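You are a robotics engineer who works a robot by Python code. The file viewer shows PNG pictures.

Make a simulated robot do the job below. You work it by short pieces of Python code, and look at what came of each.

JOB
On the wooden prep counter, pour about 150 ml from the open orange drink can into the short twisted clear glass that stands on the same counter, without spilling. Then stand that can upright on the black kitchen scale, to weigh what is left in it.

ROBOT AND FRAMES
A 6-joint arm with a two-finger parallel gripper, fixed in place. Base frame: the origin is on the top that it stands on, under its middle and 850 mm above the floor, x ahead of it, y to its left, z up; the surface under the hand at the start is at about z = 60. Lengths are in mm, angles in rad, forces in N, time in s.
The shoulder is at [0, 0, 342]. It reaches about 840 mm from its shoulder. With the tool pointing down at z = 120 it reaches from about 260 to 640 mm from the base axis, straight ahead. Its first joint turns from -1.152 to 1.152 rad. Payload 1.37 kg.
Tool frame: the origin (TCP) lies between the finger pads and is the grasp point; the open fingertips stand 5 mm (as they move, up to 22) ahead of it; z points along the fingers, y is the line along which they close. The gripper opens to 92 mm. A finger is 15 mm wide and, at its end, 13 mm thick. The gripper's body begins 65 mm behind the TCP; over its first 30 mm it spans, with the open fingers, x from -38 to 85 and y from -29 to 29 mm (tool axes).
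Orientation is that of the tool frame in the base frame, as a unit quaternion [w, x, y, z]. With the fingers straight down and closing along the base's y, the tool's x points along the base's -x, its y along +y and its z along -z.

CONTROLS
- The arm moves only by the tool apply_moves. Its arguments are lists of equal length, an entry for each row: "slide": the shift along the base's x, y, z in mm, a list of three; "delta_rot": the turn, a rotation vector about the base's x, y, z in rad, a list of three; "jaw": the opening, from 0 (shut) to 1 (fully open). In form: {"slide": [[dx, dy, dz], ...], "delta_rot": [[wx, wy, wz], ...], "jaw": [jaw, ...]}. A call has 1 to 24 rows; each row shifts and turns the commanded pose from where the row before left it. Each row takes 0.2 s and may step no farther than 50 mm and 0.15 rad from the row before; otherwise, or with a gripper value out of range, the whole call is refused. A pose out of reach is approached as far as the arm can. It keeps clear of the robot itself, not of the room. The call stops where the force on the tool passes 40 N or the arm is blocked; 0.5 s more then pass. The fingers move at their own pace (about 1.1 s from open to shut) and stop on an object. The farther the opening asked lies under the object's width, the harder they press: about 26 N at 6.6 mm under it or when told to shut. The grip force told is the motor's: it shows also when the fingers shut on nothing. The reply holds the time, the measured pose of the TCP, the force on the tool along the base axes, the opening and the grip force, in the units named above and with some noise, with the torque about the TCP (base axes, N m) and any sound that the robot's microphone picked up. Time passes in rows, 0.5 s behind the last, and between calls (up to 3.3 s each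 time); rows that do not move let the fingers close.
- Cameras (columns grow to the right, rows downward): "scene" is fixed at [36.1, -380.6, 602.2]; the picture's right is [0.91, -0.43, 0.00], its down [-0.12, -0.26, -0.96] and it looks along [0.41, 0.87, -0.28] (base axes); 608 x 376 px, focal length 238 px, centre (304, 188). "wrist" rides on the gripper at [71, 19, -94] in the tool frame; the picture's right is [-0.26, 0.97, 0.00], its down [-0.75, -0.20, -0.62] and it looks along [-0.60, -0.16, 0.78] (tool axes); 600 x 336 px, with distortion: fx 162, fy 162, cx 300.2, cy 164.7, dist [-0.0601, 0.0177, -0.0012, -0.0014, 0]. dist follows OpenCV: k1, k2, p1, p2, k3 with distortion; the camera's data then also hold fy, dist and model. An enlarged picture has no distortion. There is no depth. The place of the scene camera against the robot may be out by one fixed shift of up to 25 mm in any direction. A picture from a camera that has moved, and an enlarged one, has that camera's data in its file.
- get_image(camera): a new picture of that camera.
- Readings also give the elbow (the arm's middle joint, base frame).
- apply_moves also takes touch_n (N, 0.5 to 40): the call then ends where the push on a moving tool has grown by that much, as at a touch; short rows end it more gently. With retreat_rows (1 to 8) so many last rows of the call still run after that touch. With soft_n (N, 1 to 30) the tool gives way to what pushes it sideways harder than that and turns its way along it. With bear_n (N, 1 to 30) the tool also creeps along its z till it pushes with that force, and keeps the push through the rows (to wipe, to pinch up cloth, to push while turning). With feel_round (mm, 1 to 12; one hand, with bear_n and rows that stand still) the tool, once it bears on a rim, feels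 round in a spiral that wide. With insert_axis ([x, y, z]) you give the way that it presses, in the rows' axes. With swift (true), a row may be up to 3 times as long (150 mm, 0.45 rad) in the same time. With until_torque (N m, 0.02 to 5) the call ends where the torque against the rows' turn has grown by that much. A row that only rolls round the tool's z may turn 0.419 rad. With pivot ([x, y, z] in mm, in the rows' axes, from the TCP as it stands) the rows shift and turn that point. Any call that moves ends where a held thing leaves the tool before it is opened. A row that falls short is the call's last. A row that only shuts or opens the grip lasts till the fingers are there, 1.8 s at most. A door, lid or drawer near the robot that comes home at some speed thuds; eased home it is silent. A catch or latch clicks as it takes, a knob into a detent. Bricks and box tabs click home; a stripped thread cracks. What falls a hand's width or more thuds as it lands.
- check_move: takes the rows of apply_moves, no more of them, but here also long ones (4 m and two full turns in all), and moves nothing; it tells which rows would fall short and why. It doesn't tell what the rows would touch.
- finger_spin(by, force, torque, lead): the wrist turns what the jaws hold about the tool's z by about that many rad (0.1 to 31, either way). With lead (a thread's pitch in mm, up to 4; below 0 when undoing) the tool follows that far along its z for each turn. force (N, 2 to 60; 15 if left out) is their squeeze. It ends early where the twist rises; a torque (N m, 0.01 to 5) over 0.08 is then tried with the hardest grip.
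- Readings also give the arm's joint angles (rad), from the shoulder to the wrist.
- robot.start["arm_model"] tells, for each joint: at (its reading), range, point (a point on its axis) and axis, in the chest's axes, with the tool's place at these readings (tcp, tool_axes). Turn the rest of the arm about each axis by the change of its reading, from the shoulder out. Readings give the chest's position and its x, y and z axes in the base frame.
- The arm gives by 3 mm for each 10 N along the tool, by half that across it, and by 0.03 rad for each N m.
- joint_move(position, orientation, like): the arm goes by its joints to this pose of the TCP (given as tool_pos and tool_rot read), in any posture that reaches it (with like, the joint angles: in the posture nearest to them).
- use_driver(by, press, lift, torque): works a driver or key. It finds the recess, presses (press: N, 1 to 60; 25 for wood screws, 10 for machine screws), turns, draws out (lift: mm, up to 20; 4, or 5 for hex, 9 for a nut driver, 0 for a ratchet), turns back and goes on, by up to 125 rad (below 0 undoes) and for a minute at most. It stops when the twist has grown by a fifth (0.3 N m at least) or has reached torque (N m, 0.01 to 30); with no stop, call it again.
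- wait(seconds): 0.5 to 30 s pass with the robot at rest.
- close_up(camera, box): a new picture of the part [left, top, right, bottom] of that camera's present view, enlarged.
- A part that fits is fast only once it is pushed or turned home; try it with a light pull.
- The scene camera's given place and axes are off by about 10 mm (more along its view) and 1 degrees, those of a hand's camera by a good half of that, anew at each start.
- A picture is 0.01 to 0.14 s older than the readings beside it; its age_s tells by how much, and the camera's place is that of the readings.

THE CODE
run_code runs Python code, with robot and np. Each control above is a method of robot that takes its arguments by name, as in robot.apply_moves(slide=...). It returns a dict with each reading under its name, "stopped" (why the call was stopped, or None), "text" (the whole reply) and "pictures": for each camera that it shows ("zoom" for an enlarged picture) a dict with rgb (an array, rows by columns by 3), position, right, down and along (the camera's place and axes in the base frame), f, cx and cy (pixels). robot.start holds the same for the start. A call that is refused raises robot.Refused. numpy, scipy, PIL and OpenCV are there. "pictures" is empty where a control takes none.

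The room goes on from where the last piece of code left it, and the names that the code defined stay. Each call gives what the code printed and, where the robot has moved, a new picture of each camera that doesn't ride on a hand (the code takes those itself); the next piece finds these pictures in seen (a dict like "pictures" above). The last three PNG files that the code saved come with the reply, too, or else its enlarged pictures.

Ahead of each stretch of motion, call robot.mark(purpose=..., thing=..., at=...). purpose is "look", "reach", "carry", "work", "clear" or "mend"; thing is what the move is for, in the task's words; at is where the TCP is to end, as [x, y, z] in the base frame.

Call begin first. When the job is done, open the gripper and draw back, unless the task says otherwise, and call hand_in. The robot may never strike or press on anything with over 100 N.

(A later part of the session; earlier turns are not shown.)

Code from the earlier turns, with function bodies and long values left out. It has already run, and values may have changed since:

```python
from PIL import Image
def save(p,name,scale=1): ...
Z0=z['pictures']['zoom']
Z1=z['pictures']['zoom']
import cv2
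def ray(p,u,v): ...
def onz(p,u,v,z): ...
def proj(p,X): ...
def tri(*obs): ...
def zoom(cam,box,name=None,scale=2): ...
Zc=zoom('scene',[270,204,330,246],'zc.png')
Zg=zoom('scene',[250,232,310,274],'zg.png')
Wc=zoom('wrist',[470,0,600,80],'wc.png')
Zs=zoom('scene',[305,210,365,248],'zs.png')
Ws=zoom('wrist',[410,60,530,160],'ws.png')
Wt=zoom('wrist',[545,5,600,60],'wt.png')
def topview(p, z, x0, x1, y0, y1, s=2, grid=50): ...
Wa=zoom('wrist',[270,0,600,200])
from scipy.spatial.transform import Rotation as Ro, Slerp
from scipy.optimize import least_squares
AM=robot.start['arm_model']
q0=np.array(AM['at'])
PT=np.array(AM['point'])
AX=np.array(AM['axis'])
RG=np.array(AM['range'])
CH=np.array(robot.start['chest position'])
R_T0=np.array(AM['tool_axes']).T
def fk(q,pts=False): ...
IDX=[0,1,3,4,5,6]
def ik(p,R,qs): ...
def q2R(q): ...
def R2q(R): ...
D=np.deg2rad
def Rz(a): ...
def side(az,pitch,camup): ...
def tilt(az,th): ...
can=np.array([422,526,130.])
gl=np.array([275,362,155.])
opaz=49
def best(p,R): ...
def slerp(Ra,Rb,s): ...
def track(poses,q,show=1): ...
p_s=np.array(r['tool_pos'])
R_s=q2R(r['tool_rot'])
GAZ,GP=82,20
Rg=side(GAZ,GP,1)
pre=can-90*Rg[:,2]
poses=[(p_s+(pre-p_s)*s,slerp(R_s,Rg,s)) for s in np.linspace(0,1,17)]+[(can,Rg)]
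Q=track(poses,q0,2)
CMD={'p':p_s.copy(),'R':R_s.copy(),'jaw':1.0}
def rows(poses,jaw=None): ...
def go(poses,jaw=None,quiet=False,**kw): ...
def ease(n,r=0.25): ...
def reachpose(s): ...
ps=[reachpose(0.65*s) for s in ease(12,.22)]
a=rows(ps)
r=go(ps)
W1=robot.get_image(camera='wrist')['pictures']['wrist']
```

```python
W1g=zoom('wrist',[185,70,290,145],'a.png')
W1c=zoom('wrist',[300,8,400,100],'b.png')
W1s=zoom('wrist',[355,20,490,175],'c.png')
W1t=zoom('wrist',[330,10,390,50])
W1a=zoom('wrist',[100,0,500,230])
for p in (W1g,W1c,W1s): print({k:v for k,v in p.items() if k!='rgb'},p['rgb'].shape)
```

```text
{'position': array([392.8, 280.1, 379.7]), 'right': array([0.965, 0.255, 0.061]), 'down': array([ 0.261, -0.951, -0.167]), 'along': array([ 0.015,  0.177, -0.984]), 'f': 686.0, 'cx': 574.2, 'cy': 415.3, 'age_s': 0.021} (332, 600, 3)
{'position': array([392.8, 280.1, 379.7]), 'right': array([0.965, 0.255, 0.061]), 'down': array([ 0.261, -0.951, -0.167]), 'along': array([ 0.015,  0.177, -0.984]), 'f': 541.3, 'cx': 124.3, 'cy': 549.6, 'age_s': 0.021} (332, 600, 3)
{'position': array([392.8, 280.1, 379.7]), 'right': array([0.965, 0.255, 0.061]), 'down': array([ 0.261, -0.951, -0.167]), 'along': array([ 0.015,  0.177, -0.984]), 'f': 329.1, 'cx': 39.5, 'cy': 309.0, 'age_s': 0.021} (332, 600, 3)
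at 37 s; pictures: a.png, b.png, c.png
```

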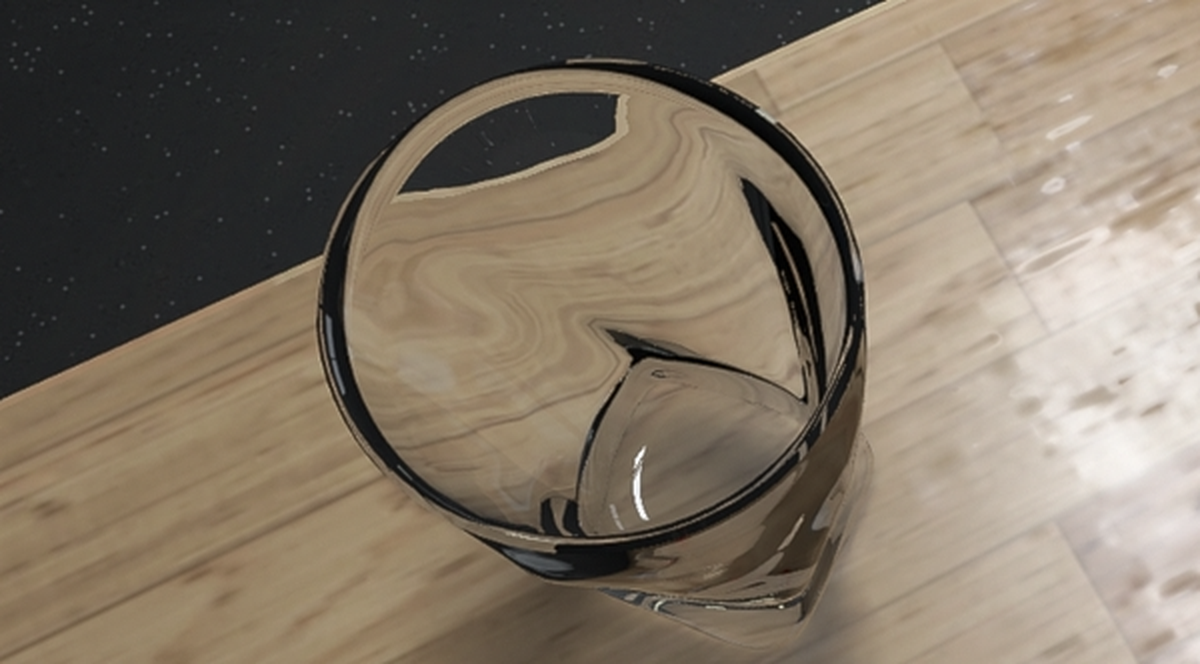

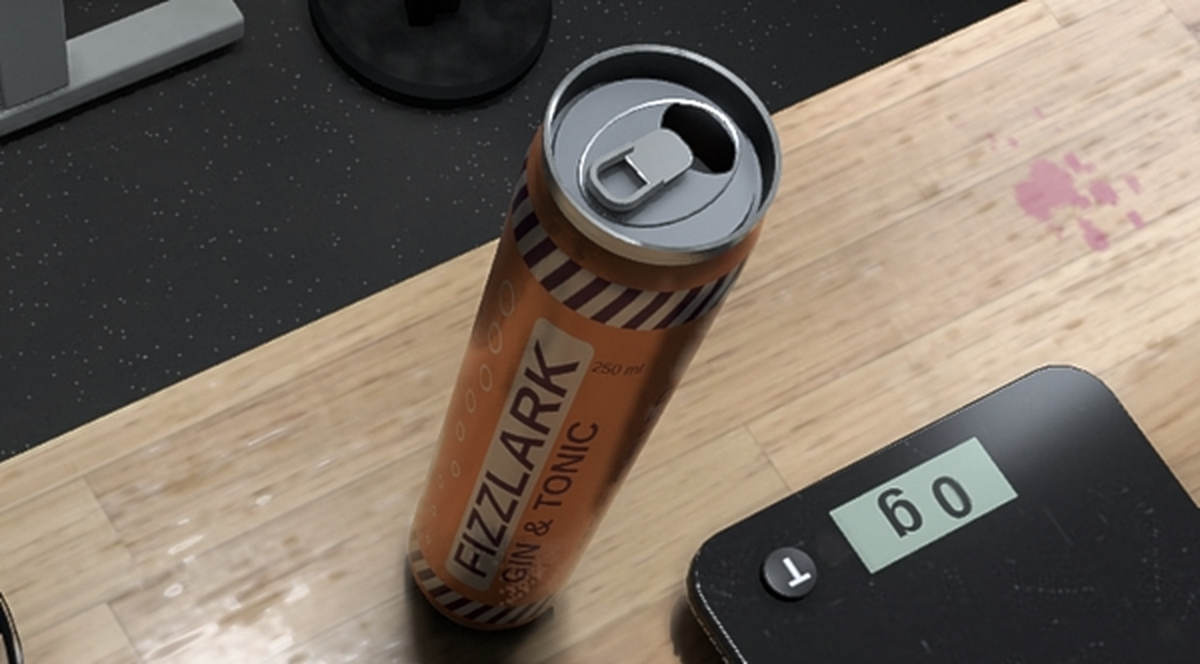

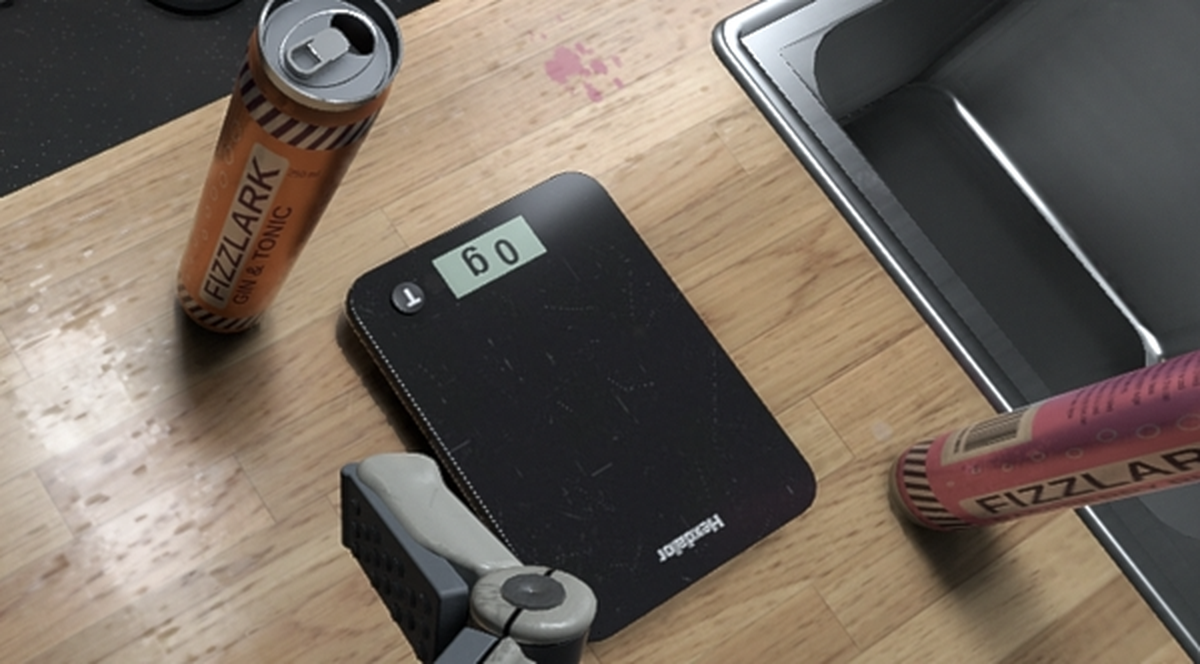

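```python
def h(*a): return np.array(a,float).reshape(-1,2)/2
# point observations: name -> list of (view id, picture, u, v)
OBS={}
def add(n,vid,p,u,v,s=2): OBS.setdefault(n,[]).append((vid,p,u/s,v/s))
for n,a,b,c in [('dA',(196,361),(794,154),(829,511)),('dB',(262,262),(858,231),(976,437)),('dC',(353,274),(792,281),(1018,495)),('dD',(290,375),(726,208),(872,573)),
                ('T',(213,403),(737,151),(792,571))]:
    add(n,'s',Zs,*a);add(n,0,Ws,*b);add(n,1,W1c,*c)
add('tab','s',Zc,571,165);add('tab',0,Wt,664,355);add('tab',1,W1c,637,170)
def gray(im):
    g=cv2.cvtColor(im,cv2.COLOR_RGB2GRAY).astype(np.float32)
    return cv2.GaussianBlur(g,(0,0),1.2)-cv2.GaussianBlur(g,(0,0),7)
def match(pa,pb,x,y,z=60,hw=22,sr=30,s=2):
    A=gray(topview(pa,z,x-hw,x+hw,y-hw,y+hw,s,0));B=gray(topview(pb,z,x-hw-sr,x+hw+sr,y-hw-sr,y+hw+sr,s,0))
    m=cv2.matchTemplate(B,A,cv2.TM_CCOEFF_NORMED);_,mx,_,(c,r_)=cv2.minMaxLoc(m)
    return mx,np.array([x+sr-r_/s,y+sr-c/s,z])
def inside(p,X,hw=24):
    uv=proj(p,[np.array(X)+[a,b,0] for a in(-hw,hw) for b in(-hw,hw)]);H,Wd=p['rgb'].shape[:2]
    return (uv>0).all() and (uv[:,0]<Wd).all() and (uv[:,1]<H).all()
def pick(L,X):
    for p in L:
        if inside(p,X): return p
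V={'s':[Zc,Zg,Zs,Z1,Z0],0:[Wc,Ws,Wa],1:[W1g,W1c,W1s,W1a]}
for x in range(260,800,40):
    for y in range(200,800,40):
        X=np.array([x,y,60.]);pa=pick(V[1],X)
        if pa is None: continue
        col=topview(pa,60,x-24,x+24,y-24,y+24,1,0).reshape(-1,3).astype(float)
        if np.percentile(col.mean(1),1)<85: continue
        got=[]
        for vid in ('s',0):
            pb=pick(V[vid],X+([20,15,0] if vid=='s' else 0))
            if pb is None: continue
            m,Y=match(pa,pb,x,y)
            if m>0.55: got.append((vid,pb,Y,m))
        if got:
            n='g%d_%d'%(x,y);add(n,1,pa,*proj(pa,X)[0],s=1)
            for vid,pb,Y,m in got: add(n,vid,pb,*proj(pb,Y)[0],s=1)
            print(n,[(v,round(m,2),(Y-X)[:2]) for v,_,Y,m in got])
```

```text
g340_240 [('s', 0.94, array([11., -2.]))]
g340_280 [('s', 0.64, array([15.5,  3. ])), (0, 0.59, array([-5., -4.]))]
g340_320 [('s', 0.8, array([13.,  0.]))]
g340_360 [('s', 0.89, array([10.5, -2.5]))]
g380_240 [('s', 0.93, array([11.5, -1. ])), (0, 0.73, array([-6. , -3.5]))]
g380_280 [('s', 0.94, array([11. , -1.5])), (0, 0.61, array([-8., -6.]))]
g380_320 [('s', 0.93, array([10.5, -1.5])), (0, 0.61, array([-4.5, -3. ]))]
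g380_360 [('s', 0.9, array([10., -2.]))]
g380_400 [('s', 0.65, array([10. , -2.5]))]
g380_440 [(0, 0.61, array([-6.5, -7. ]))]
g380_480 [(0, 0.66, array([-6.5, -7.5]))]
g380_520 [(0, 0.59, array([-5., -7.]))]
g420_240 [(0, 0.63, array([-7., -4.]))]
g420_280 [('s', 0.91, array([11., -1.])), (0, 0.59, array([-6.5, -4.5]))]
g420_320 [('s', 0.93, array([10.5, -1. ]))]
g420_360 [('s', 0.86, array([10.5, -1. ]))]
g420_400 [(0, 0.62, array([-7. , -6.5]))]
g460_280 [('s', 0.7, array([11.5,  0.5]))]
g460_320 [('s', 0.87, array([11.,  0.])), (0, 0.58, array([-7. , -4.5]))]
g460_360 [('s', 0.7, array([10.5, -0.5])), (0, 0.85, array([-7.5, -5.5]))]
g460_400 [(0, 0.79, array([-7.5, -6. ]))]
g500_320 [('s', 0.91, array([11. ,  0.5])), (0, 0.91, array([-8.5, -5. ]))]
g500_360 [('s', 0.63, array([10.,  0.])), (0, 0.86, array([-8. , -5.5]))]
g540_680 [(0, 0.92, array([ -9.5, -11. ]))]
g540_720 [(0, 0.96, array([ -9.5, -12. ]))]
g580_680 [(0, 0.84, array([-11., -11.]))]
g580_720 [('s', 0.62, array([ 7.5, -1. ])), (0, 0.87, array([-10.5, -12. ]))]
g580_760 [(0, 0.84, array([-10.5, -13. ]))]
g620_720 [('s', 0.82, array([ 7. , -0.5])), (0, 0.97, array([-11., -12.]))]
g620_760 [('s', 0.78, array([ 7. , -0.5])), (0, 0.91, array([-11. , -12.5]))]
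g660_320 [('s', 0.89, array([13.,  4.])), (0, 0.57, array([-10.5,  -5. ]))]
g660_680 [('s', 0.69, array([8.5, 2. ])), (0, 0.86, array([-12. , -11.5]))]
g660_720 [('s', 0.62, array([7.5, 0.5])), (0, 0.92, array([-12., -12.]))]
g660_760 [('s', 0.67, array([7., 0.])), (0, 0.94, array([-12., -13.]))]
g700_320 [('s', 0.9, array([13.,  4.]))]
g700_360 [('s', 0.83, array([13. ,  4.5])), (0, 0.58, array([-12.,  -6.]))]
g700_640 [('s', 0.66, array([20. , 14.5])), (0, 0.9, array([-11.,  -9.]))]
g700_680 [('s', 0.8, array([7.5, 2. ])), (0, 0.92, array([-12.5, -11.5]))]
g700_720 [('s', 0.69, array([7., 2.])), (0, 0.91, array([-12.5, -12. ]))]
g740_320 [('s', 0.82, array([14.5,  5.5]))]
g740_360 [('s', 0.84, array([13.,  5.]))]
g740_400 [('s', 0.81, array([13. ,  5.5]))]
g740_600 [(0, 0.9, array([-12.,  -9.]))]
g740_640 [('s', 0.95, array([8.5, 4. ])), (0, 0.96, array([-13. , -10.5]))]
g740_680 [('s', 0.94, array([8. , 3.5])), (0, 0.94, array([-13., -11.]))]
g780_360 [('s', 0.58, array([14.5,  6. ]))]
g780_400 [('s', 0.9, array([13.5,  6. ]))]
g780_440 [('s', 0.9, array([13.,  6.]))]
g780_560 [(0, 0.65, array([-12.5,  -8.5]))]
g780_600 [('s', 0.98, array([10. ,  5.5])), (0, 0.97, array([-13.5,  -9.5]))]
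g780_640 [('s', 0.95, array([9., 5.])), (0, 0.94, array([-13.5, -10.5]))]
at 37 s; pictures: none, as the robot has not moved
```

```python
OBS.pop('g700_640',None)
CIR={'glass':[('s',Zg,h(360,215,802,178,590,84,585,309,400,273,470,298,700,287,770,245,790,140,730,102,400,143,480,101)),
              (1,W1g,h(317,315,345,205,400,138,500,76,600,58,700,77,790,135,845,212,865,300,845,385,790,470,700,525,580,545,480,528,390,473,335,390))],
     'can':[('s',Zc,h(475,158,679,150,580,113,577,196,500,182,655,178,505,127,650,122)),
            (0,Wt,h(961,200,900,150,800,172,700,230,600,315,520,402,463,520,540,577,650,550,780,467,880,365,940,275)),
            (1,W1c,h(541,130,560,80,640,44,720,65,770,118,782,165,755,228,680,254,600,228,555,180))]}
def corr(p,vid,x):
    d=x[0:6] if vid=='s' else x[6:12]
    B=np.c_[p['right'],p['down'],p['along']]
    B2=B@Ro.from_rotvec(d[3:]).as_matrix()
    q=dict(p);q['position']=np.array(p['position'])+B@d[:3];q['right'],q['down'],q['along']=B2.T
    return q
def resid(x,detail=False):
    out=[x[0:3]/14,x[3:6]/D(.8),x[6:9]/4,x[9:12]/D(.5),[(x[12]-60)/3]]
    for n,L in OBS.items():
        L2=[(corr(p,v,x),u,w) for v,p,u,w in L]
        X=np.mean([onz(p,u,w,x[12]) for p,u,w in L2],0) if n[0]=='g' else tri(*L2)[0]
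        for p,u,w in L2: out.append((proj(p,X)[0]-[u,w])/p['f']/0.002)
        if detail and n[0]!='g': print(n,X,np.round(tri(*L2)[1],2))
    for k,n in enumerate(('glass','can')):
        c=x[13+4*k:17+4*k]
        for v,p,uv in CIR[n]:
            p2=corr(p,v,x);e=np.array([np.linalg.norm(onz(p2,a,b,c[2])[:2]-c[:2])-c[3] for a,b in uv])
            out.append(e/0.8)
            if detail: print(n,v,np.round(e,1))
    for f_ in EXTRA: out.append(f_(x))
    return np.concatenate(out)
EXTRA=[]
x0=np.r_[np.zeros(12),60,275,365,155,47,422,526,194,25]
sol=least_squares(resid,x0,loss='soft_l1',x_scale=np.r_[[1]*3,[.002]*3,[1]*3,[.002]*3,[1]*9])
XS=sol.x;resid(XS,True);print(XS[:6],XS[6:12],XS[12],XS[13:17],XS[17:])
print(np.sqrt(np.diag(np.linalg.inv(sol.jac.T@sol.jac))))
c=XS[17:]
a=topview(corr(W1t,1,XS),c[2]-5,c[0]-40,c[0]+40,c[1]-40,c[1]+40,9,10);b=topview(corr(Wt,0,XS),c[2]-5,c[0]-40,c[0]+40,c[1]-40,c[1]+40,9,10)
Image.fromarray(np.hstack([a,b])).save('top2.png')
Image.fromarray(topview(corr(W1s,1,XS),80,450,850,350,720,2,50)).save('top.png')
```

```text
dA [528.131 559.257  77.648] [0.09 0.23 0.23]
dB [570.026 600.723  78.405] [0.59 0.17 0.57]
dC [587.047 583.716  78.686] [0.28 0.11 0.17]
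dD [545.169 541.85   77.85 ] [0.03 0.21 0.18]
T [519.36  533.194  79.926] [0.19 0.23 0.15]
tab [423.263 514.551 192.925] [0.51 0.32 0.45]
glass s [-0.2  0.1  0.2  1.   0.5 -0.1  1.5  0.6  1.2  1.1 -0.3  0.6]
glass 1 [ 0.4  0.2 -0.4 -0.   0.2 -0.2 -0.6 -0.5 -0.1 -0.5 -0.1 -0.7 -1.2 -0.8
 -0.3 -0.2]
can s [ 0.2 -0.2  0.8  1.9  0.7 -0.   0.   1.3]
can 0 [-0.4 -0.   0.3 -0.3 -1.3 -0.9 -0.1 -0.5  0.5  0.4 -0.7 -0.8]
can 1 [ 0.3  0.3 -0.  -0.2 -0.4 -0.2  0.4  0.3 -0.2 -0.1]
[-5.214  1.721 -2.307 -0.003  0.002  0.008] [-0.774  6.704  1.994 -0.006 -0.001 -0.005] 60.20758888207166 [281.654 376.908 152.876  45.859] [427.779 521.474 193.192  25.433]
[3.376 2.222 3.634 0.002 0.003 0.003 1.827 0.851 2.453 0.003 0.001 0.004
 2.24  1.691 2.133 2.288 0.241 1.797 2.369 2.367 0.21 ]
at 37 s; pictures: top2.png, top.png
```

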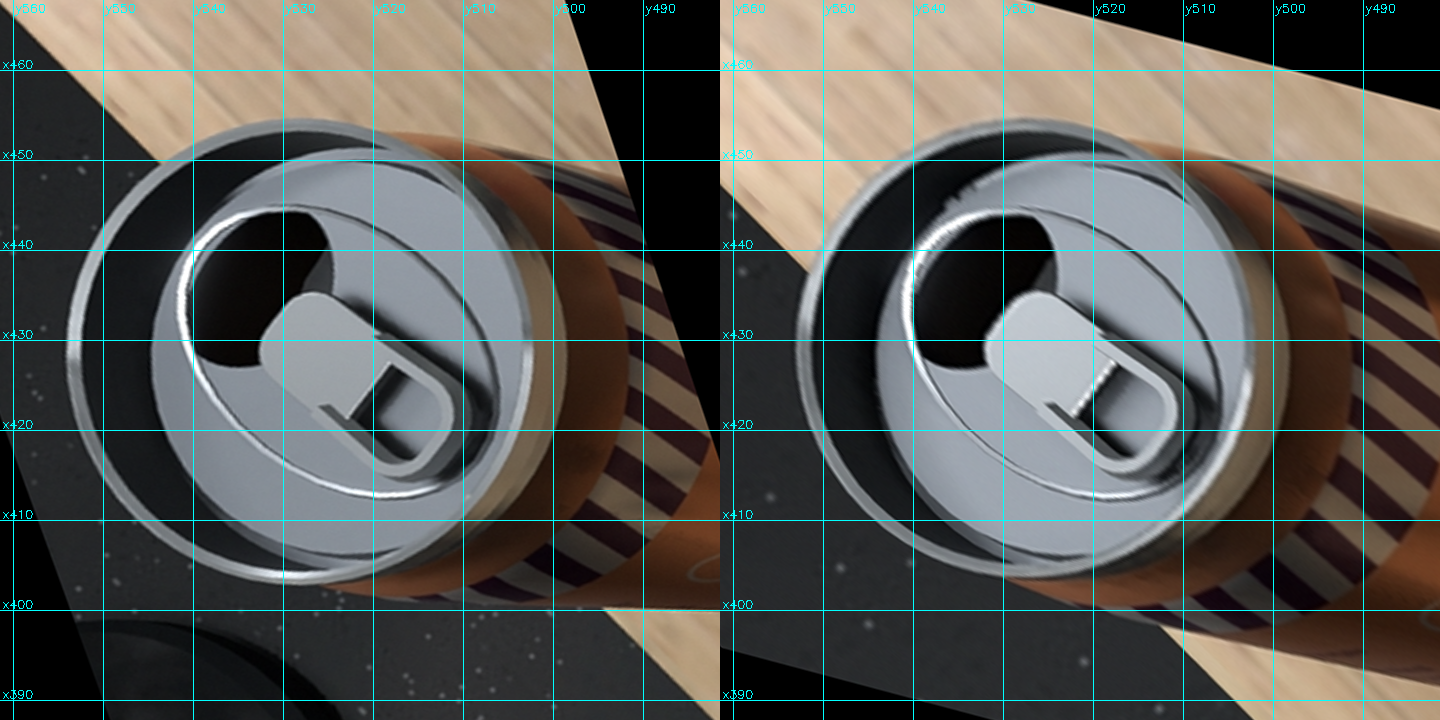

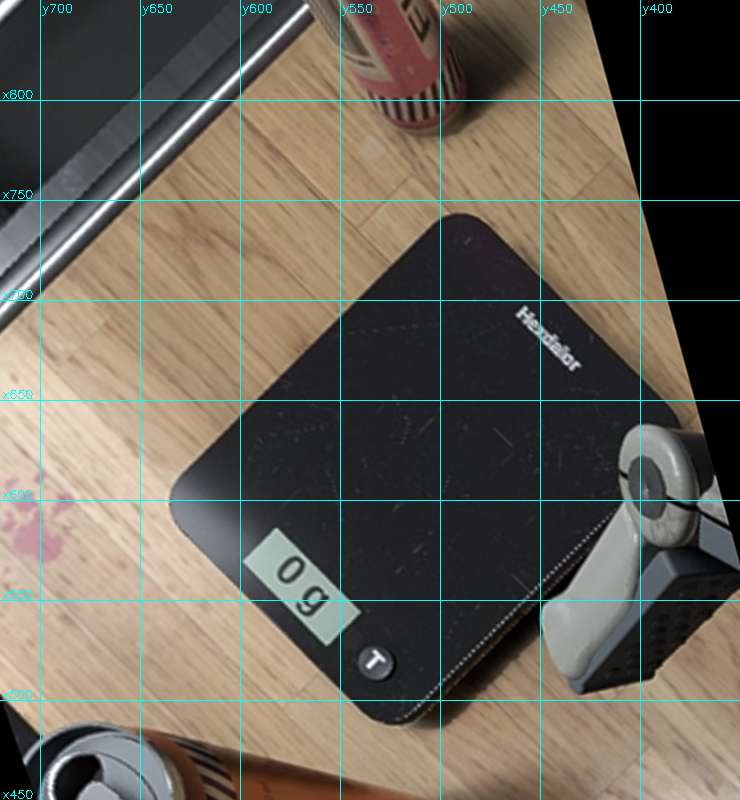

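```python
can=np.array([427.8,521.5,128.]);opaz=51
pre2=can-65*Rg[:,2]
pa,Ra=CMD['p'].copy(),CMD['R'].copy()
def bez(P,s):
    P=[np.array(p,float) for p in P]
    while len(P)>1: P=[a+(b-a)*s for a,b in zip(P,P[1:])]
    return P[0]
ps=[(bez([pa,pre2-70*Rg[:,2]+[0,0,12],pre2],s),slerp(Ra,Rg,s)) for s in ease(8,.25)]
a=rows(ps);print(np.linalg.norm(a['slide'],axis=1).max(),np.linalg.norm(a['delta_rot'],axis=1).max())
print(robot.check_move(**a)['text'])
robot.mark(purpose='reach',thing='orange drink can',at=[float(v) for v in can])
r=go(ps);r2=r
W2=robot.get_image(camera='wrist')['pictures']['wrist']
def circ(c,rad,z,n=90):
    t=np.linspace(0,2*np.pi,n);return np.c_[c[0]+rad*np.cos(t),c[1]+rad*np.sin(t),np.full(n,z)]
def overlay(p,vid,curves,name,s=2):
    im=cv2.resize(np.asarray(p['rgb']).astype(np.uint8),None,fx=s,fy=s,interpolation=cv2.INTER_CUBIC);q=corr(p,vid,XS)
    for C in curves:
        for u,v in proj(q,C)*s:
            if abs(u)<5000 and abs(v)<5000: cv2.circle(im,(int(u),int(v)),1,(0,255,0),-1)
    Image.fromarray(im).save(name)
cur=[circ(XS[17:],XS[20],XS[19]),circ(XS[17:],26.6,70),circ(XS[17:],26.6,128),circ(XS[13:],XS[16],XS[15])]
overlay(W2,2,cur,'w2.png')
W2c=zoom('wrist',[230,0,400,130]);overlay(W2c,2,cur,'a.png')
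u,v=proj(corr(W2,2,XS),XS[13:16])[0];print(u,v)
W2g=zoom('wrist',[max(0,int(u-90)),int(v-75),int(u+90),min(336,int(v+75))]);overlay(W2g,2,cur,'b.png')
```

```text
36.57503391780448 0.1170934706506375
every row is in reach
t: 38.9
tool_pos: [417.5, 458.5, 151.2]
tool_rot: [-0.375, 0.617, 0.54, 0.433]
ft_force: [0.7, 0.1, -0.2]
ft_torque: [-0.01, -0.01, -0.03]
width: 92.0
grip_force: 0.0
joint angles: [-0.616, 1.145, 0.0, 1.576, 2.15, 0.953, 0.368]
elbow: [274.1, 195.8, 462.3]
joints allow a turn about the tool's z of: [2.618, -3.316]
chest position: [0.2, -0.2, 342.4]
chest axes: [[1.0, 0.0, 0.0], [0.0, 1.0, 0.0], [0.0, 0.0, 1.0]]
stopped None pos err [-1.799 -2.514  0.969] rot err [-0.003 -0.005  0.003]
85.75235902830516 358.60024661521123
at 39 s; pictures: scene, w2.png, a.png, b.png
```

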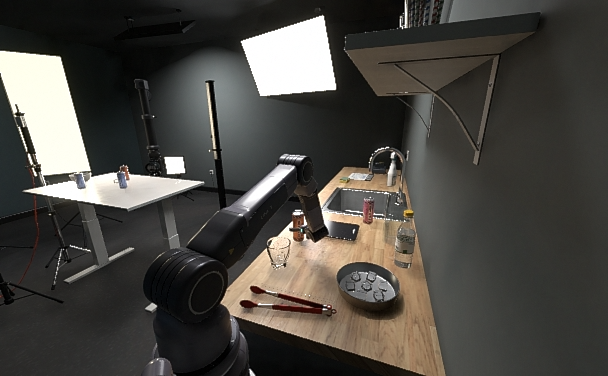

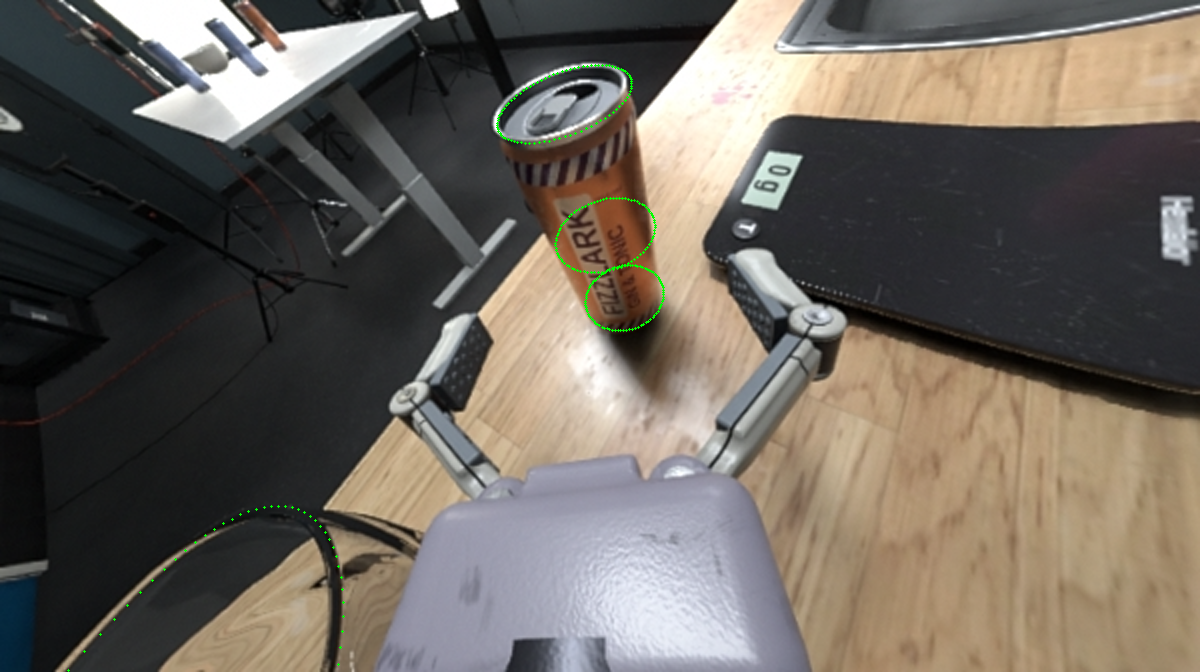

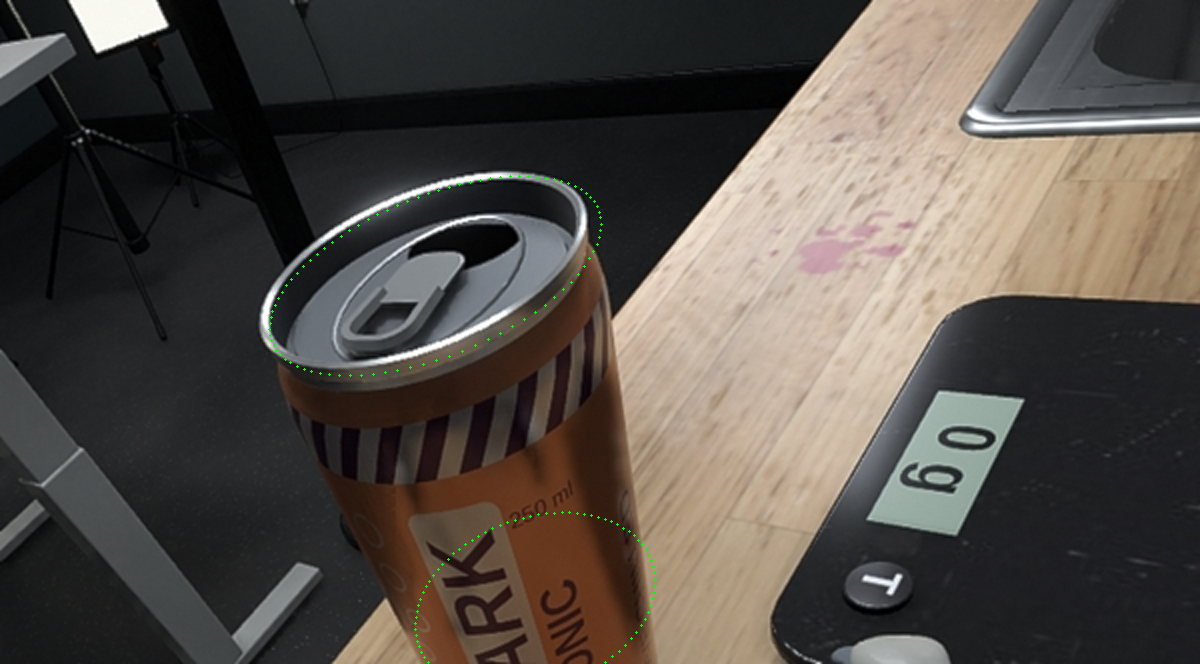

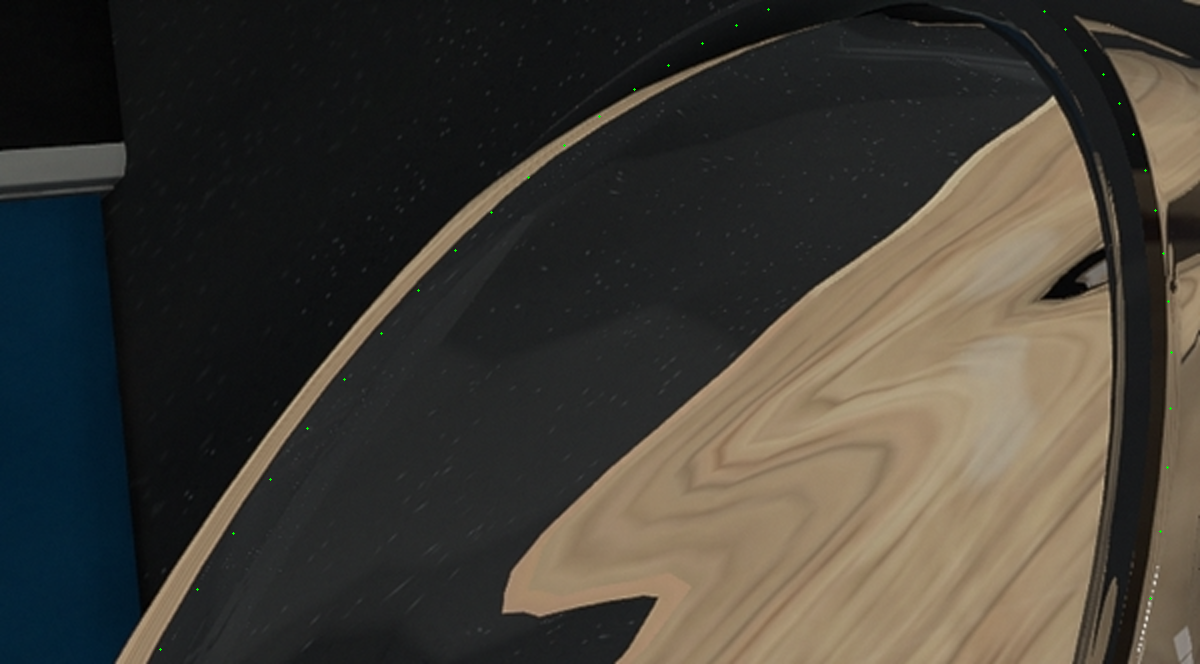

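```python
for n,a in [('dA',(867,520)),('dB',(938,390)),('dC',(1025,398)),('dD',(958,535)),('T',(881,582))]: add(n,2,W2c,*a)
CIR['can'].append((2,W2c,h(260,322,280,272,340,227,420,187,510,171,570,185,589,222,570,270,500,320,420,356,340,370,285,358)))
CIR['glass'].append((2,W2g,h(116,660,225,490,375,300,540,145,745,5,1080,22,1150,170,1166,330,1150,550)))
def refit():
    global XS,sol
    sol=least_squares(resid,XS,loss='soft_l1',x_scale=np.r_[[1]*3,[.002]*3,[1]*3,[.002]*3,[1]*9])
    XS=sol.x;resid(XS,True);print(XS[:6],XS[6:12],XS[12],XS[13:17],XS[17:])
    print(np.sqrt(np.diag(np.linalg.inv(sol.jac.T@sol.jac))))
refit()
rw=robot.wait(seconds=10);print(rw['text']);F0=rw['mean force']
# finger symmetry check: knuckle pins in tool frame
q=corr(W2,2,XS);Rt=q2R(r2['tool_rot']);pt=np.array(r2['tool_pos'])
for xx in (7,9,11):
    o=[]
    for u,v in [(409,398),(817,316)]:
        a,d=ray(q,u/2,v/2);a=Rt.T@(a-pt);d=Rt.T@d;o.append(a+d*(xx-a[0])/d[0])
    print(o)
print(W2['position'],pt+Rt@[71,19,-94])
```

```text
dA [529.729 561.488  78.37 ] [0.26 0.31 0.4  0.65]
dB [572.473 603.758  78.379] [0.59 0.44 1.1  0.84]
dC [589.375 586.379  78.603] [0.43 0.29 0.68 0.62]
dD [546.794 544.154  78.302] [0.26 0.32 0.52 0.55]
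T [520.773 535.391  80.703] [0.21 0.24 0.47 0.52]
tab [425.194 517.154 193.977] [0.71 0.54 0.7 ]
glass s [-0.3 -0.3 -0.3  1.   0.4 -0.2  1.6  0.5  0.6  0.5 -0.4  0.5]
glass 1 [ 0.1 -0.1 -0.6 -0.3 -0.1 -0.5 -0.9 -0.7 -0.2 -0.5  0.1 -0.6 -1.2 -0.9
 -0.6 -0.5]
glass 2 [ 2.5  2.4  1.7  0.  -0.5  0.4  0.5  0.4  0.6]
can s [ 0.4 -0.5  0.3  2.3  1.   0.2 -0.   0.6]
can 0 [-0.3 -0.   0.2 -0.3 -1.2 -0.7 -0.  -0.7  0.3  0.2 -0.8 -0.8]
can 1 [-0.3 -0.2 -0.1 -0.  -0.1  0.2  0.8  0.5 -0.4 -0.7]
can 2 [ 0.2  1.3  0.1  0.7 -0.2 -0.6 -0.4  0.8 -0.   0.2  0.2 -0.2]
[-9.317  0.194  0.313 -0.003  0.007  0.014] [ 0.84   5.592  1.633 -0.001 -0.003  0.004] 61.10857216510933 [282.4   380.172 154.728  46.076] [429.299 522.638 195.219  25.451]
[2.446 2.158 3.306 0.001 0.002 0.002 1.816 0.716 2.51  0.002 0.001 0.003
 2.28  1.682 1.735 2.291 0.188 1.679 1.686 2.309 0.176]
t: 48.9
tool_pos: [417.3, 458.3, 151.0]
tool_rot: [-0.374, 0.617, 0.54, 0.432]
ft_force: [0.5, -0.5, -0.2]
mean force: [-0.1, 0.01, 0.04]
ft_torque: [-0.05, -0.01, -0.03]
width: 92.0
grip_force: 0.0
joint angles: [-0.616, 1.143, 0.0, 1.578, 2.149, 0.953, 0.367]
elbow: [274.1, 195.8, 462.3]
chest position: [0.2, -0.2, 342.4]
chest axes: [[1.0, 0.0, 0.0], [0.0, 1.0, 0.0], [0.0, 0.0, 1.0]]
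[array([  7.   , -58.092, -31.796]), array([  7.   ,  58.4  , -32.002])]
[array([  9.   , -55.476, -33.93 ]), array([  9.   ,  57.063, -34.13 ])]
[array([ 11.   , -52.859, -36.065]), array([ 11.   ,  55.727, -36.257])]
[428.  394.2 250.1] [427.169 392.741 250.297]
at 49 s; pictures: scene
```

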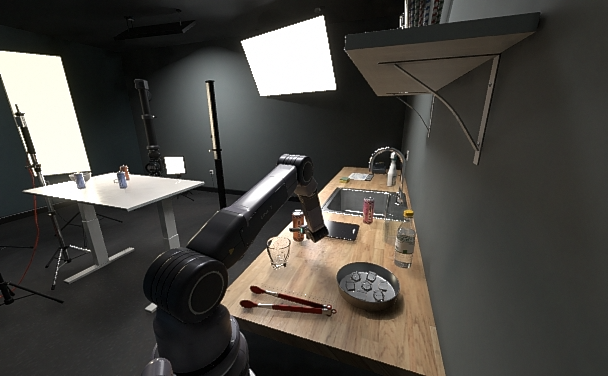

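```python
can=np.array([429.0,522.4,128.5]);OFF=np.array([1.4,2.0,-0.7])
pa=CMD['p'].copy();tgt=can+OFF
ps=[(pa+(tgt-pa)*s,Rg) for s in ease(5,.35)]+[(tgt,Rg)]*4
robot.mark(purpose='reach',thing='orange drink can',at=[float(v) for v in can])
r=go(ps,jaw=[1,1,.95,.85,.74,.63,48.8/92,48.8/92,48.8/92]);r3=r
W3=robot.get_image(camera='wrist')['pictures']['wrist']
cur=[circ(XS[17:],XS[20],XS[19]),circ(XS[17:],26.6,70),circ(XS[17:],26.6,128),circ(XS[13:],XS[16],XS[15])]
overlay(W3,3,cur,'w3.png')
Z3=zoom('scene',[270,195,340,250],'a.png')
```

```text
t: 51.7
tool_pos: [429.6, 522.8, 128.1]
tool_rot: [-0.376, 0.618, 0.536, 0.435]
ft_force: [-0.3, 0.8, 0.0]
mean force: [-0.64, 0.21, -0.1]
ft_torque: [-0.04, 0.04, 0.0]
width: 50.5
grip_force: 6.4
joint angles: [-0.703, 1.279, 0.0, 1.297, 2.155, 0.843, 0.494]
elbow: [270.3, 228.0, 414.5]
joints allow a turn about the tool's z of: [2.443, -3.491]
chest position: [0.2, -0.2, 342.4]
chest axes: [[1.0, 0.0, 0.0], [0.0, 1.0, 0.0], [0.0, 0.0, 1.0]]
stopped None pos err [-0.8 -1.6  0.3] rot err [ 0.003 -0.002 -0.003]
at 52 s; pictures: scene, w3.png, a.png
```

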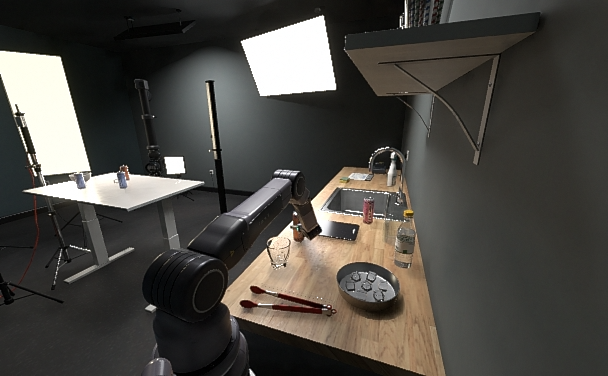

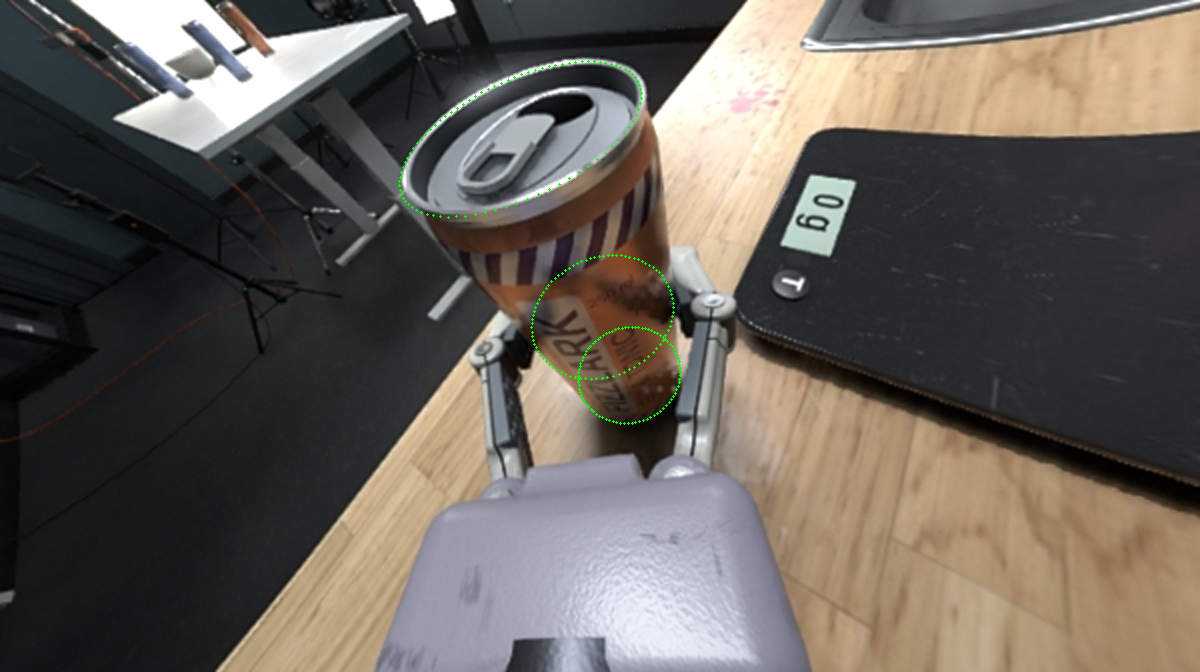

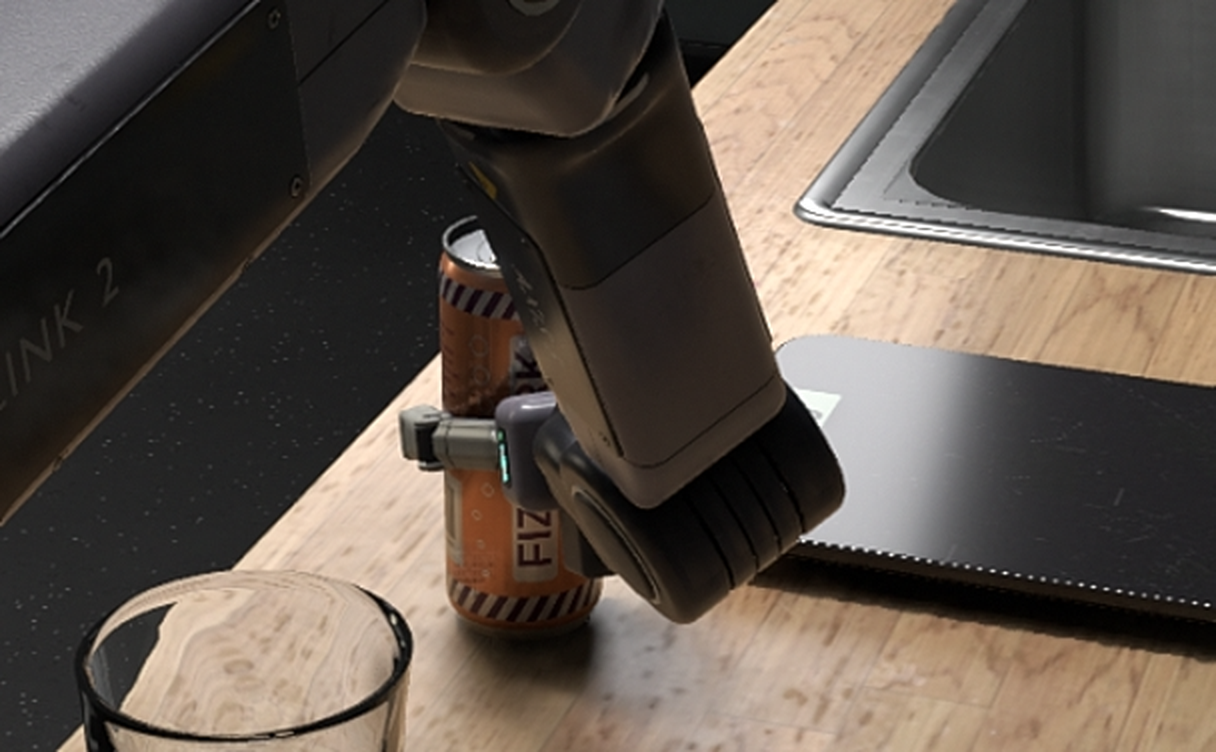

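```python
gl=np.array([282.4,380.0,154.7])
# can frame in tool frame (can x = opening direction)
Rt3=q2R(r3['tool_rot']);pt3=np.array(r3['tool_pos'])
R_tc=Rt3.T@Rz(opaz);top_t=Rt3.T@(np.array([429.3,522.6,195.2])-pt3)
lip_t=top_t+R_tc@[25.4,0,0]
def canpose(paz,th,lu,lz):
    u=np.array([np.cos(D(paz)),np.sin(D(paz)),0])
    R=tilt(paz,th)@Rz(paz)@R_tc.T
    return gl+u*lu+[0,0,lz]-R@lip_t,R
for paz in (105,120,135):
    print(paz)
    Q=track([canpose(paz,*a) for a in [(0,-62,90),(25,-22,72),(45,-14,46),(65,-12,28),(80,-12,17)]],np.array(r3['joint angles']))
# liquid model
g=np.mgrid[-27:27:.5,-27:27:.5,0:128:.5].reshape(3,-1).T+.25
rr=np.hypot(g[:,0],g[:,1]);rad=np.interp(g[:,2],[0,7,119,128],[22,26.4,26.4,24.3])
G=g[(rr<rad)&(g[:,2]>np.maximum(.5,9*(1-(rr/22)**2)))&(g[:,2]<127)]
def vol(th,hr=17.5,hz=127):
    hh=G[:,2]*np.cos(D(th))-G[:,0]*np.sin(D(th));return (hh<hz*np.cos(D(th))-hr*np.sin(D(th))).sum()*.125/1000
for th in (0,20,30,40,50,55,60,65,70,72,74,76,78,80,82,85,90): print(th,round(vol(th)),round(vol(th,25,134)))
```

```text
105
0 [305. 296. 178.] [-0.37  1.06  1.67  1.05  1.41  0.37] err0.0 wrist [436. 169. 243.] elbow [306. 118. 490.]
1 [301. 309. 176.] [-0.49  0.94  1.67  0.83  1.17  0.8 ] err0.0 wrist [421. 223. 302.] elbow [272. 144. 529.]
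2 [303. 304. 171.] [-0.58  0.9   1.62  0.55  1.1   1.21] err0.0 wrist [410. 266. 328.] elbow [252. 163. 540.]
3 [304. 299. 177.] [-0.68  0.9   1.53  0.25  1.18  1.62] err0.0 wrist [396. 317. 347.] elbow [235. 188. 540.]
4 [304. 300. 185.] [-0.75  0.94  1.42  0.06  1.32  1.89] err0.0 wrist [384. 361. 351.] elbow [224. 210. 529.]
120
0 [326. 305. 178.] [-0.42  1.17  1.35  0.85  1.62  0.49] err0.0 wrist [485. 216. 243.] elbow [313. 139. 454.]
1 [319. 317. 176.] [-0.52  1.04  1.41  0.64  1.38  0.82] err0.0 wrist [457. 264. 302.] elbow [280. 162. 499.]
2 [322. 311. 171.] [-0.61  0.99  1.41  0.4   1.28  1.13] err0.0 wrist [435. 302. 328.] elbow [260. 180. 514.]
3 [324. 308. 177.] [-0.71  0.97  1.37  0.13  1.3   1.48] err0.0 wrist [408. 349. 347.] elbow [238. 203. 520.]
4 [324. 309. 185.] [-0.79  0.99  1.31 -0.06  1.39  1.72] err0.0 wrist [386. 388. 351.] elbow [223. 224. 514.]
135
0 [344. 319. 178.] [-0.48  1.32  0.96  0.72  1.89  0.56] err0.0 wrist [521. 274. 243.] elbow [314. 165. 403.]
1 [334. 328. 176.] [-0.58  1.15  1.12  0.5   1.6   0.79] err0.0 wrist [481. 314. 302.] elbow [285. 185. 461.]
2 [338. 324. 171.] [-0.65  1.08  1.18  0.27  1.45  1.03] err0.0 wrist [450. 345. 328.] elbow [262. 201. 485.]
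3 [341. 321. 177.] [-0.75  1.03  1.21  0.02  1.4   1.32] err0.0 wrist [412. 382. 347.] elbow [237. 220. 500.]
4 [341. 322. 185.] [-0.83  1.03  1.21 -0.17  1.42  1.54] err0.0 wrist [380. 414. 351.] elbow [218. 238. 501.]
0 268 268
20 254 261
30 246 251
40 236 237
50 222 218
55 213 205
60 201 189
65 184 166
70 161 134
72 148 118
74 134 102
76 120 86
78 106 71
80 92 57
82 79 43
85 59 24
90 30 2
at 52 s; pictures: none, as the robot has not moved
```

```python
PAZ=120;OFF=np.array([0.9,1.4,-0.2])
def cp(th,lu,lz):
    p,R=canpose(PAZ,th,lu,lz);return p+OFF,R
pa,Ra=CMD['p'].copy(),CMD['R'].copy();pb,Rb=cp(0,-70,96)
sm=lambda s:(lambda t:t*t*(3-2*t))(np.clip(s,0,1))
ps=[(pa,Ra)]*2+[(bez([pa,pa+[0,0,75],[425,290,190],pb],s),slerp(Ra,Rb,sm(s))) for s in ease(20,.25)]
a=rows(ps,45.3/92);print(np.linalg.norm(a['slide'],axis=1).max(),np.linalg.norm(a['delta_rot'],axis=1).max())
print([round(np.linalg.norm(p[:2]-gl[:2])) for p,R in ps])
Q=track(ps,np.array(r3['joint angles']),4)
ck=robot.check_move(**a)['text'];print(ck)
assert 'every row is in reach' in ck
robot.mark(purpose='carry',thing='orange drink can',at=[float(v) for v in pb])
r=go(ps,45.3/92);r4=r
W4=robot.get_image(camera='wrist')['pictures']['wrist']
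def cancurves(r):
    Rt=q2R(r['tool_rot']);pt=np.array(r['tool_pos'])
    return [(circ([0,0],rd,z)@R_tc.T+top_t)@Rt.T+pt for rd,z in [(25.4,0),(26.6,-126)]]+[circ(gl,46,gl[2])]
overlay(W4,4,cancurves(r),'w.png')
Z4=zoom('scene',[250,205,350,285]);overlay(Z4,'s',cancurves(r),'a.png')
rw=robot.wait(seconds=25);print(rw['text']);F1=rw['mean force']
```

```text
23.58606170617878 0.11939120492792812
[207, 207, 207, 206, 205, 201, 194, 184, 172, 160, 147, 136, 128, 121, 117, 114, 111, 107, 103, 98, 95, 94]
0 [430. 524. 128.] [-0.7   1.29  1.28  2.14  0.84  0.51] err0.0 wrist [405. 344. 194.] elbow [269. 228. 414.]
4 [430. 522. 140.] [-0.7   1.26  1.3   2.12  0.84  0.53] err0.0 wrist [407. 341. 207.] elbow [269. 225. 425.]
8 [427. 474. 174.] [-0.58  1.19  1.32  1.73  1.02  0.68] err0.0 wrist [449. 293. 240.] elbow [288. 188. 449.]
12 [410. 385. 188.] [-0.43  1.21  1.18  1.22  1.42  0.75] err0.0 wrist [510. 233. 254.] elbow [315. 144. 439.]
16 [371. 313. 187.] [-0.38  1.22  1.17  0.91  1.68  0.61] err0.0 wrist [522. 210. 253.] elbow [322. 129. 437.]
20 [333. 299. 184.] [-0.4   1.16  1.33  0.84  1.65  0.5 ] err0.0 wrist [492. 210. 249.] elbow [314. 134. 456.]
21 [331. 299. 183.] [-0.41  1.16  1.34  0.84  1.64  0.49] err0.0 wrist [490. 210. 249.] elbow [314. 134. 457.]
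every row is in reach
t: 56.8
tool_pos: [329.9, 297.2, 182.4]
tool_rot: [-0.557, 0.205, 0.792, 0.147]
ft_force: [-0.2, -1.0, -1.8]
ft_torque: [0.01, -0.01, -0.04]
width: 49.9
grip_force: 14.1
joint angles: [-0.401, 1.159, 0.0, 1.347, 0.843, 1.642, 0.483]
elbow: [315.8, 131.8, 457.9]
joints allow a turn about the tool's z of: [2.443, -3.491]
chest position: [0.2, -0.2, 342.4]
chest axes: [[1.0, 0.0, 0.0], [0.0, 1.0, 0.0], [0.0, 0.0, 1.0]]
stopped None pos err [-1.021 -1.933 -1.   ] rot err [ 0.003  0.    -0.   ]
t: 81.8
tool_pos: [330.1, 297.1, 182.5]
tool_rot: [-0.557, 0.205, 0.792, 0.147]
ft_force: [-0.6, 0.4, -1.4]
mean force: [-0.03, 0.01, -2.43]
ft_torque: [0.01, -0.03, 0.0]
width: 49.9
grip_force: 14.5
joint angles: [-0.401, 1.159, 0.0, 1.347, 0.841, 1.642, 0.483]
elbow: [315.8, 131.8, 457.9]
chest position: [0.2, -0.2, 342.4]
chest axes: [[1.0, 0.0, 0.0], [0.0, 1.0, 0.0], [0.0, 0.0, 1.0]]
at 82 s; pictures: scene, w.png, a.png
```

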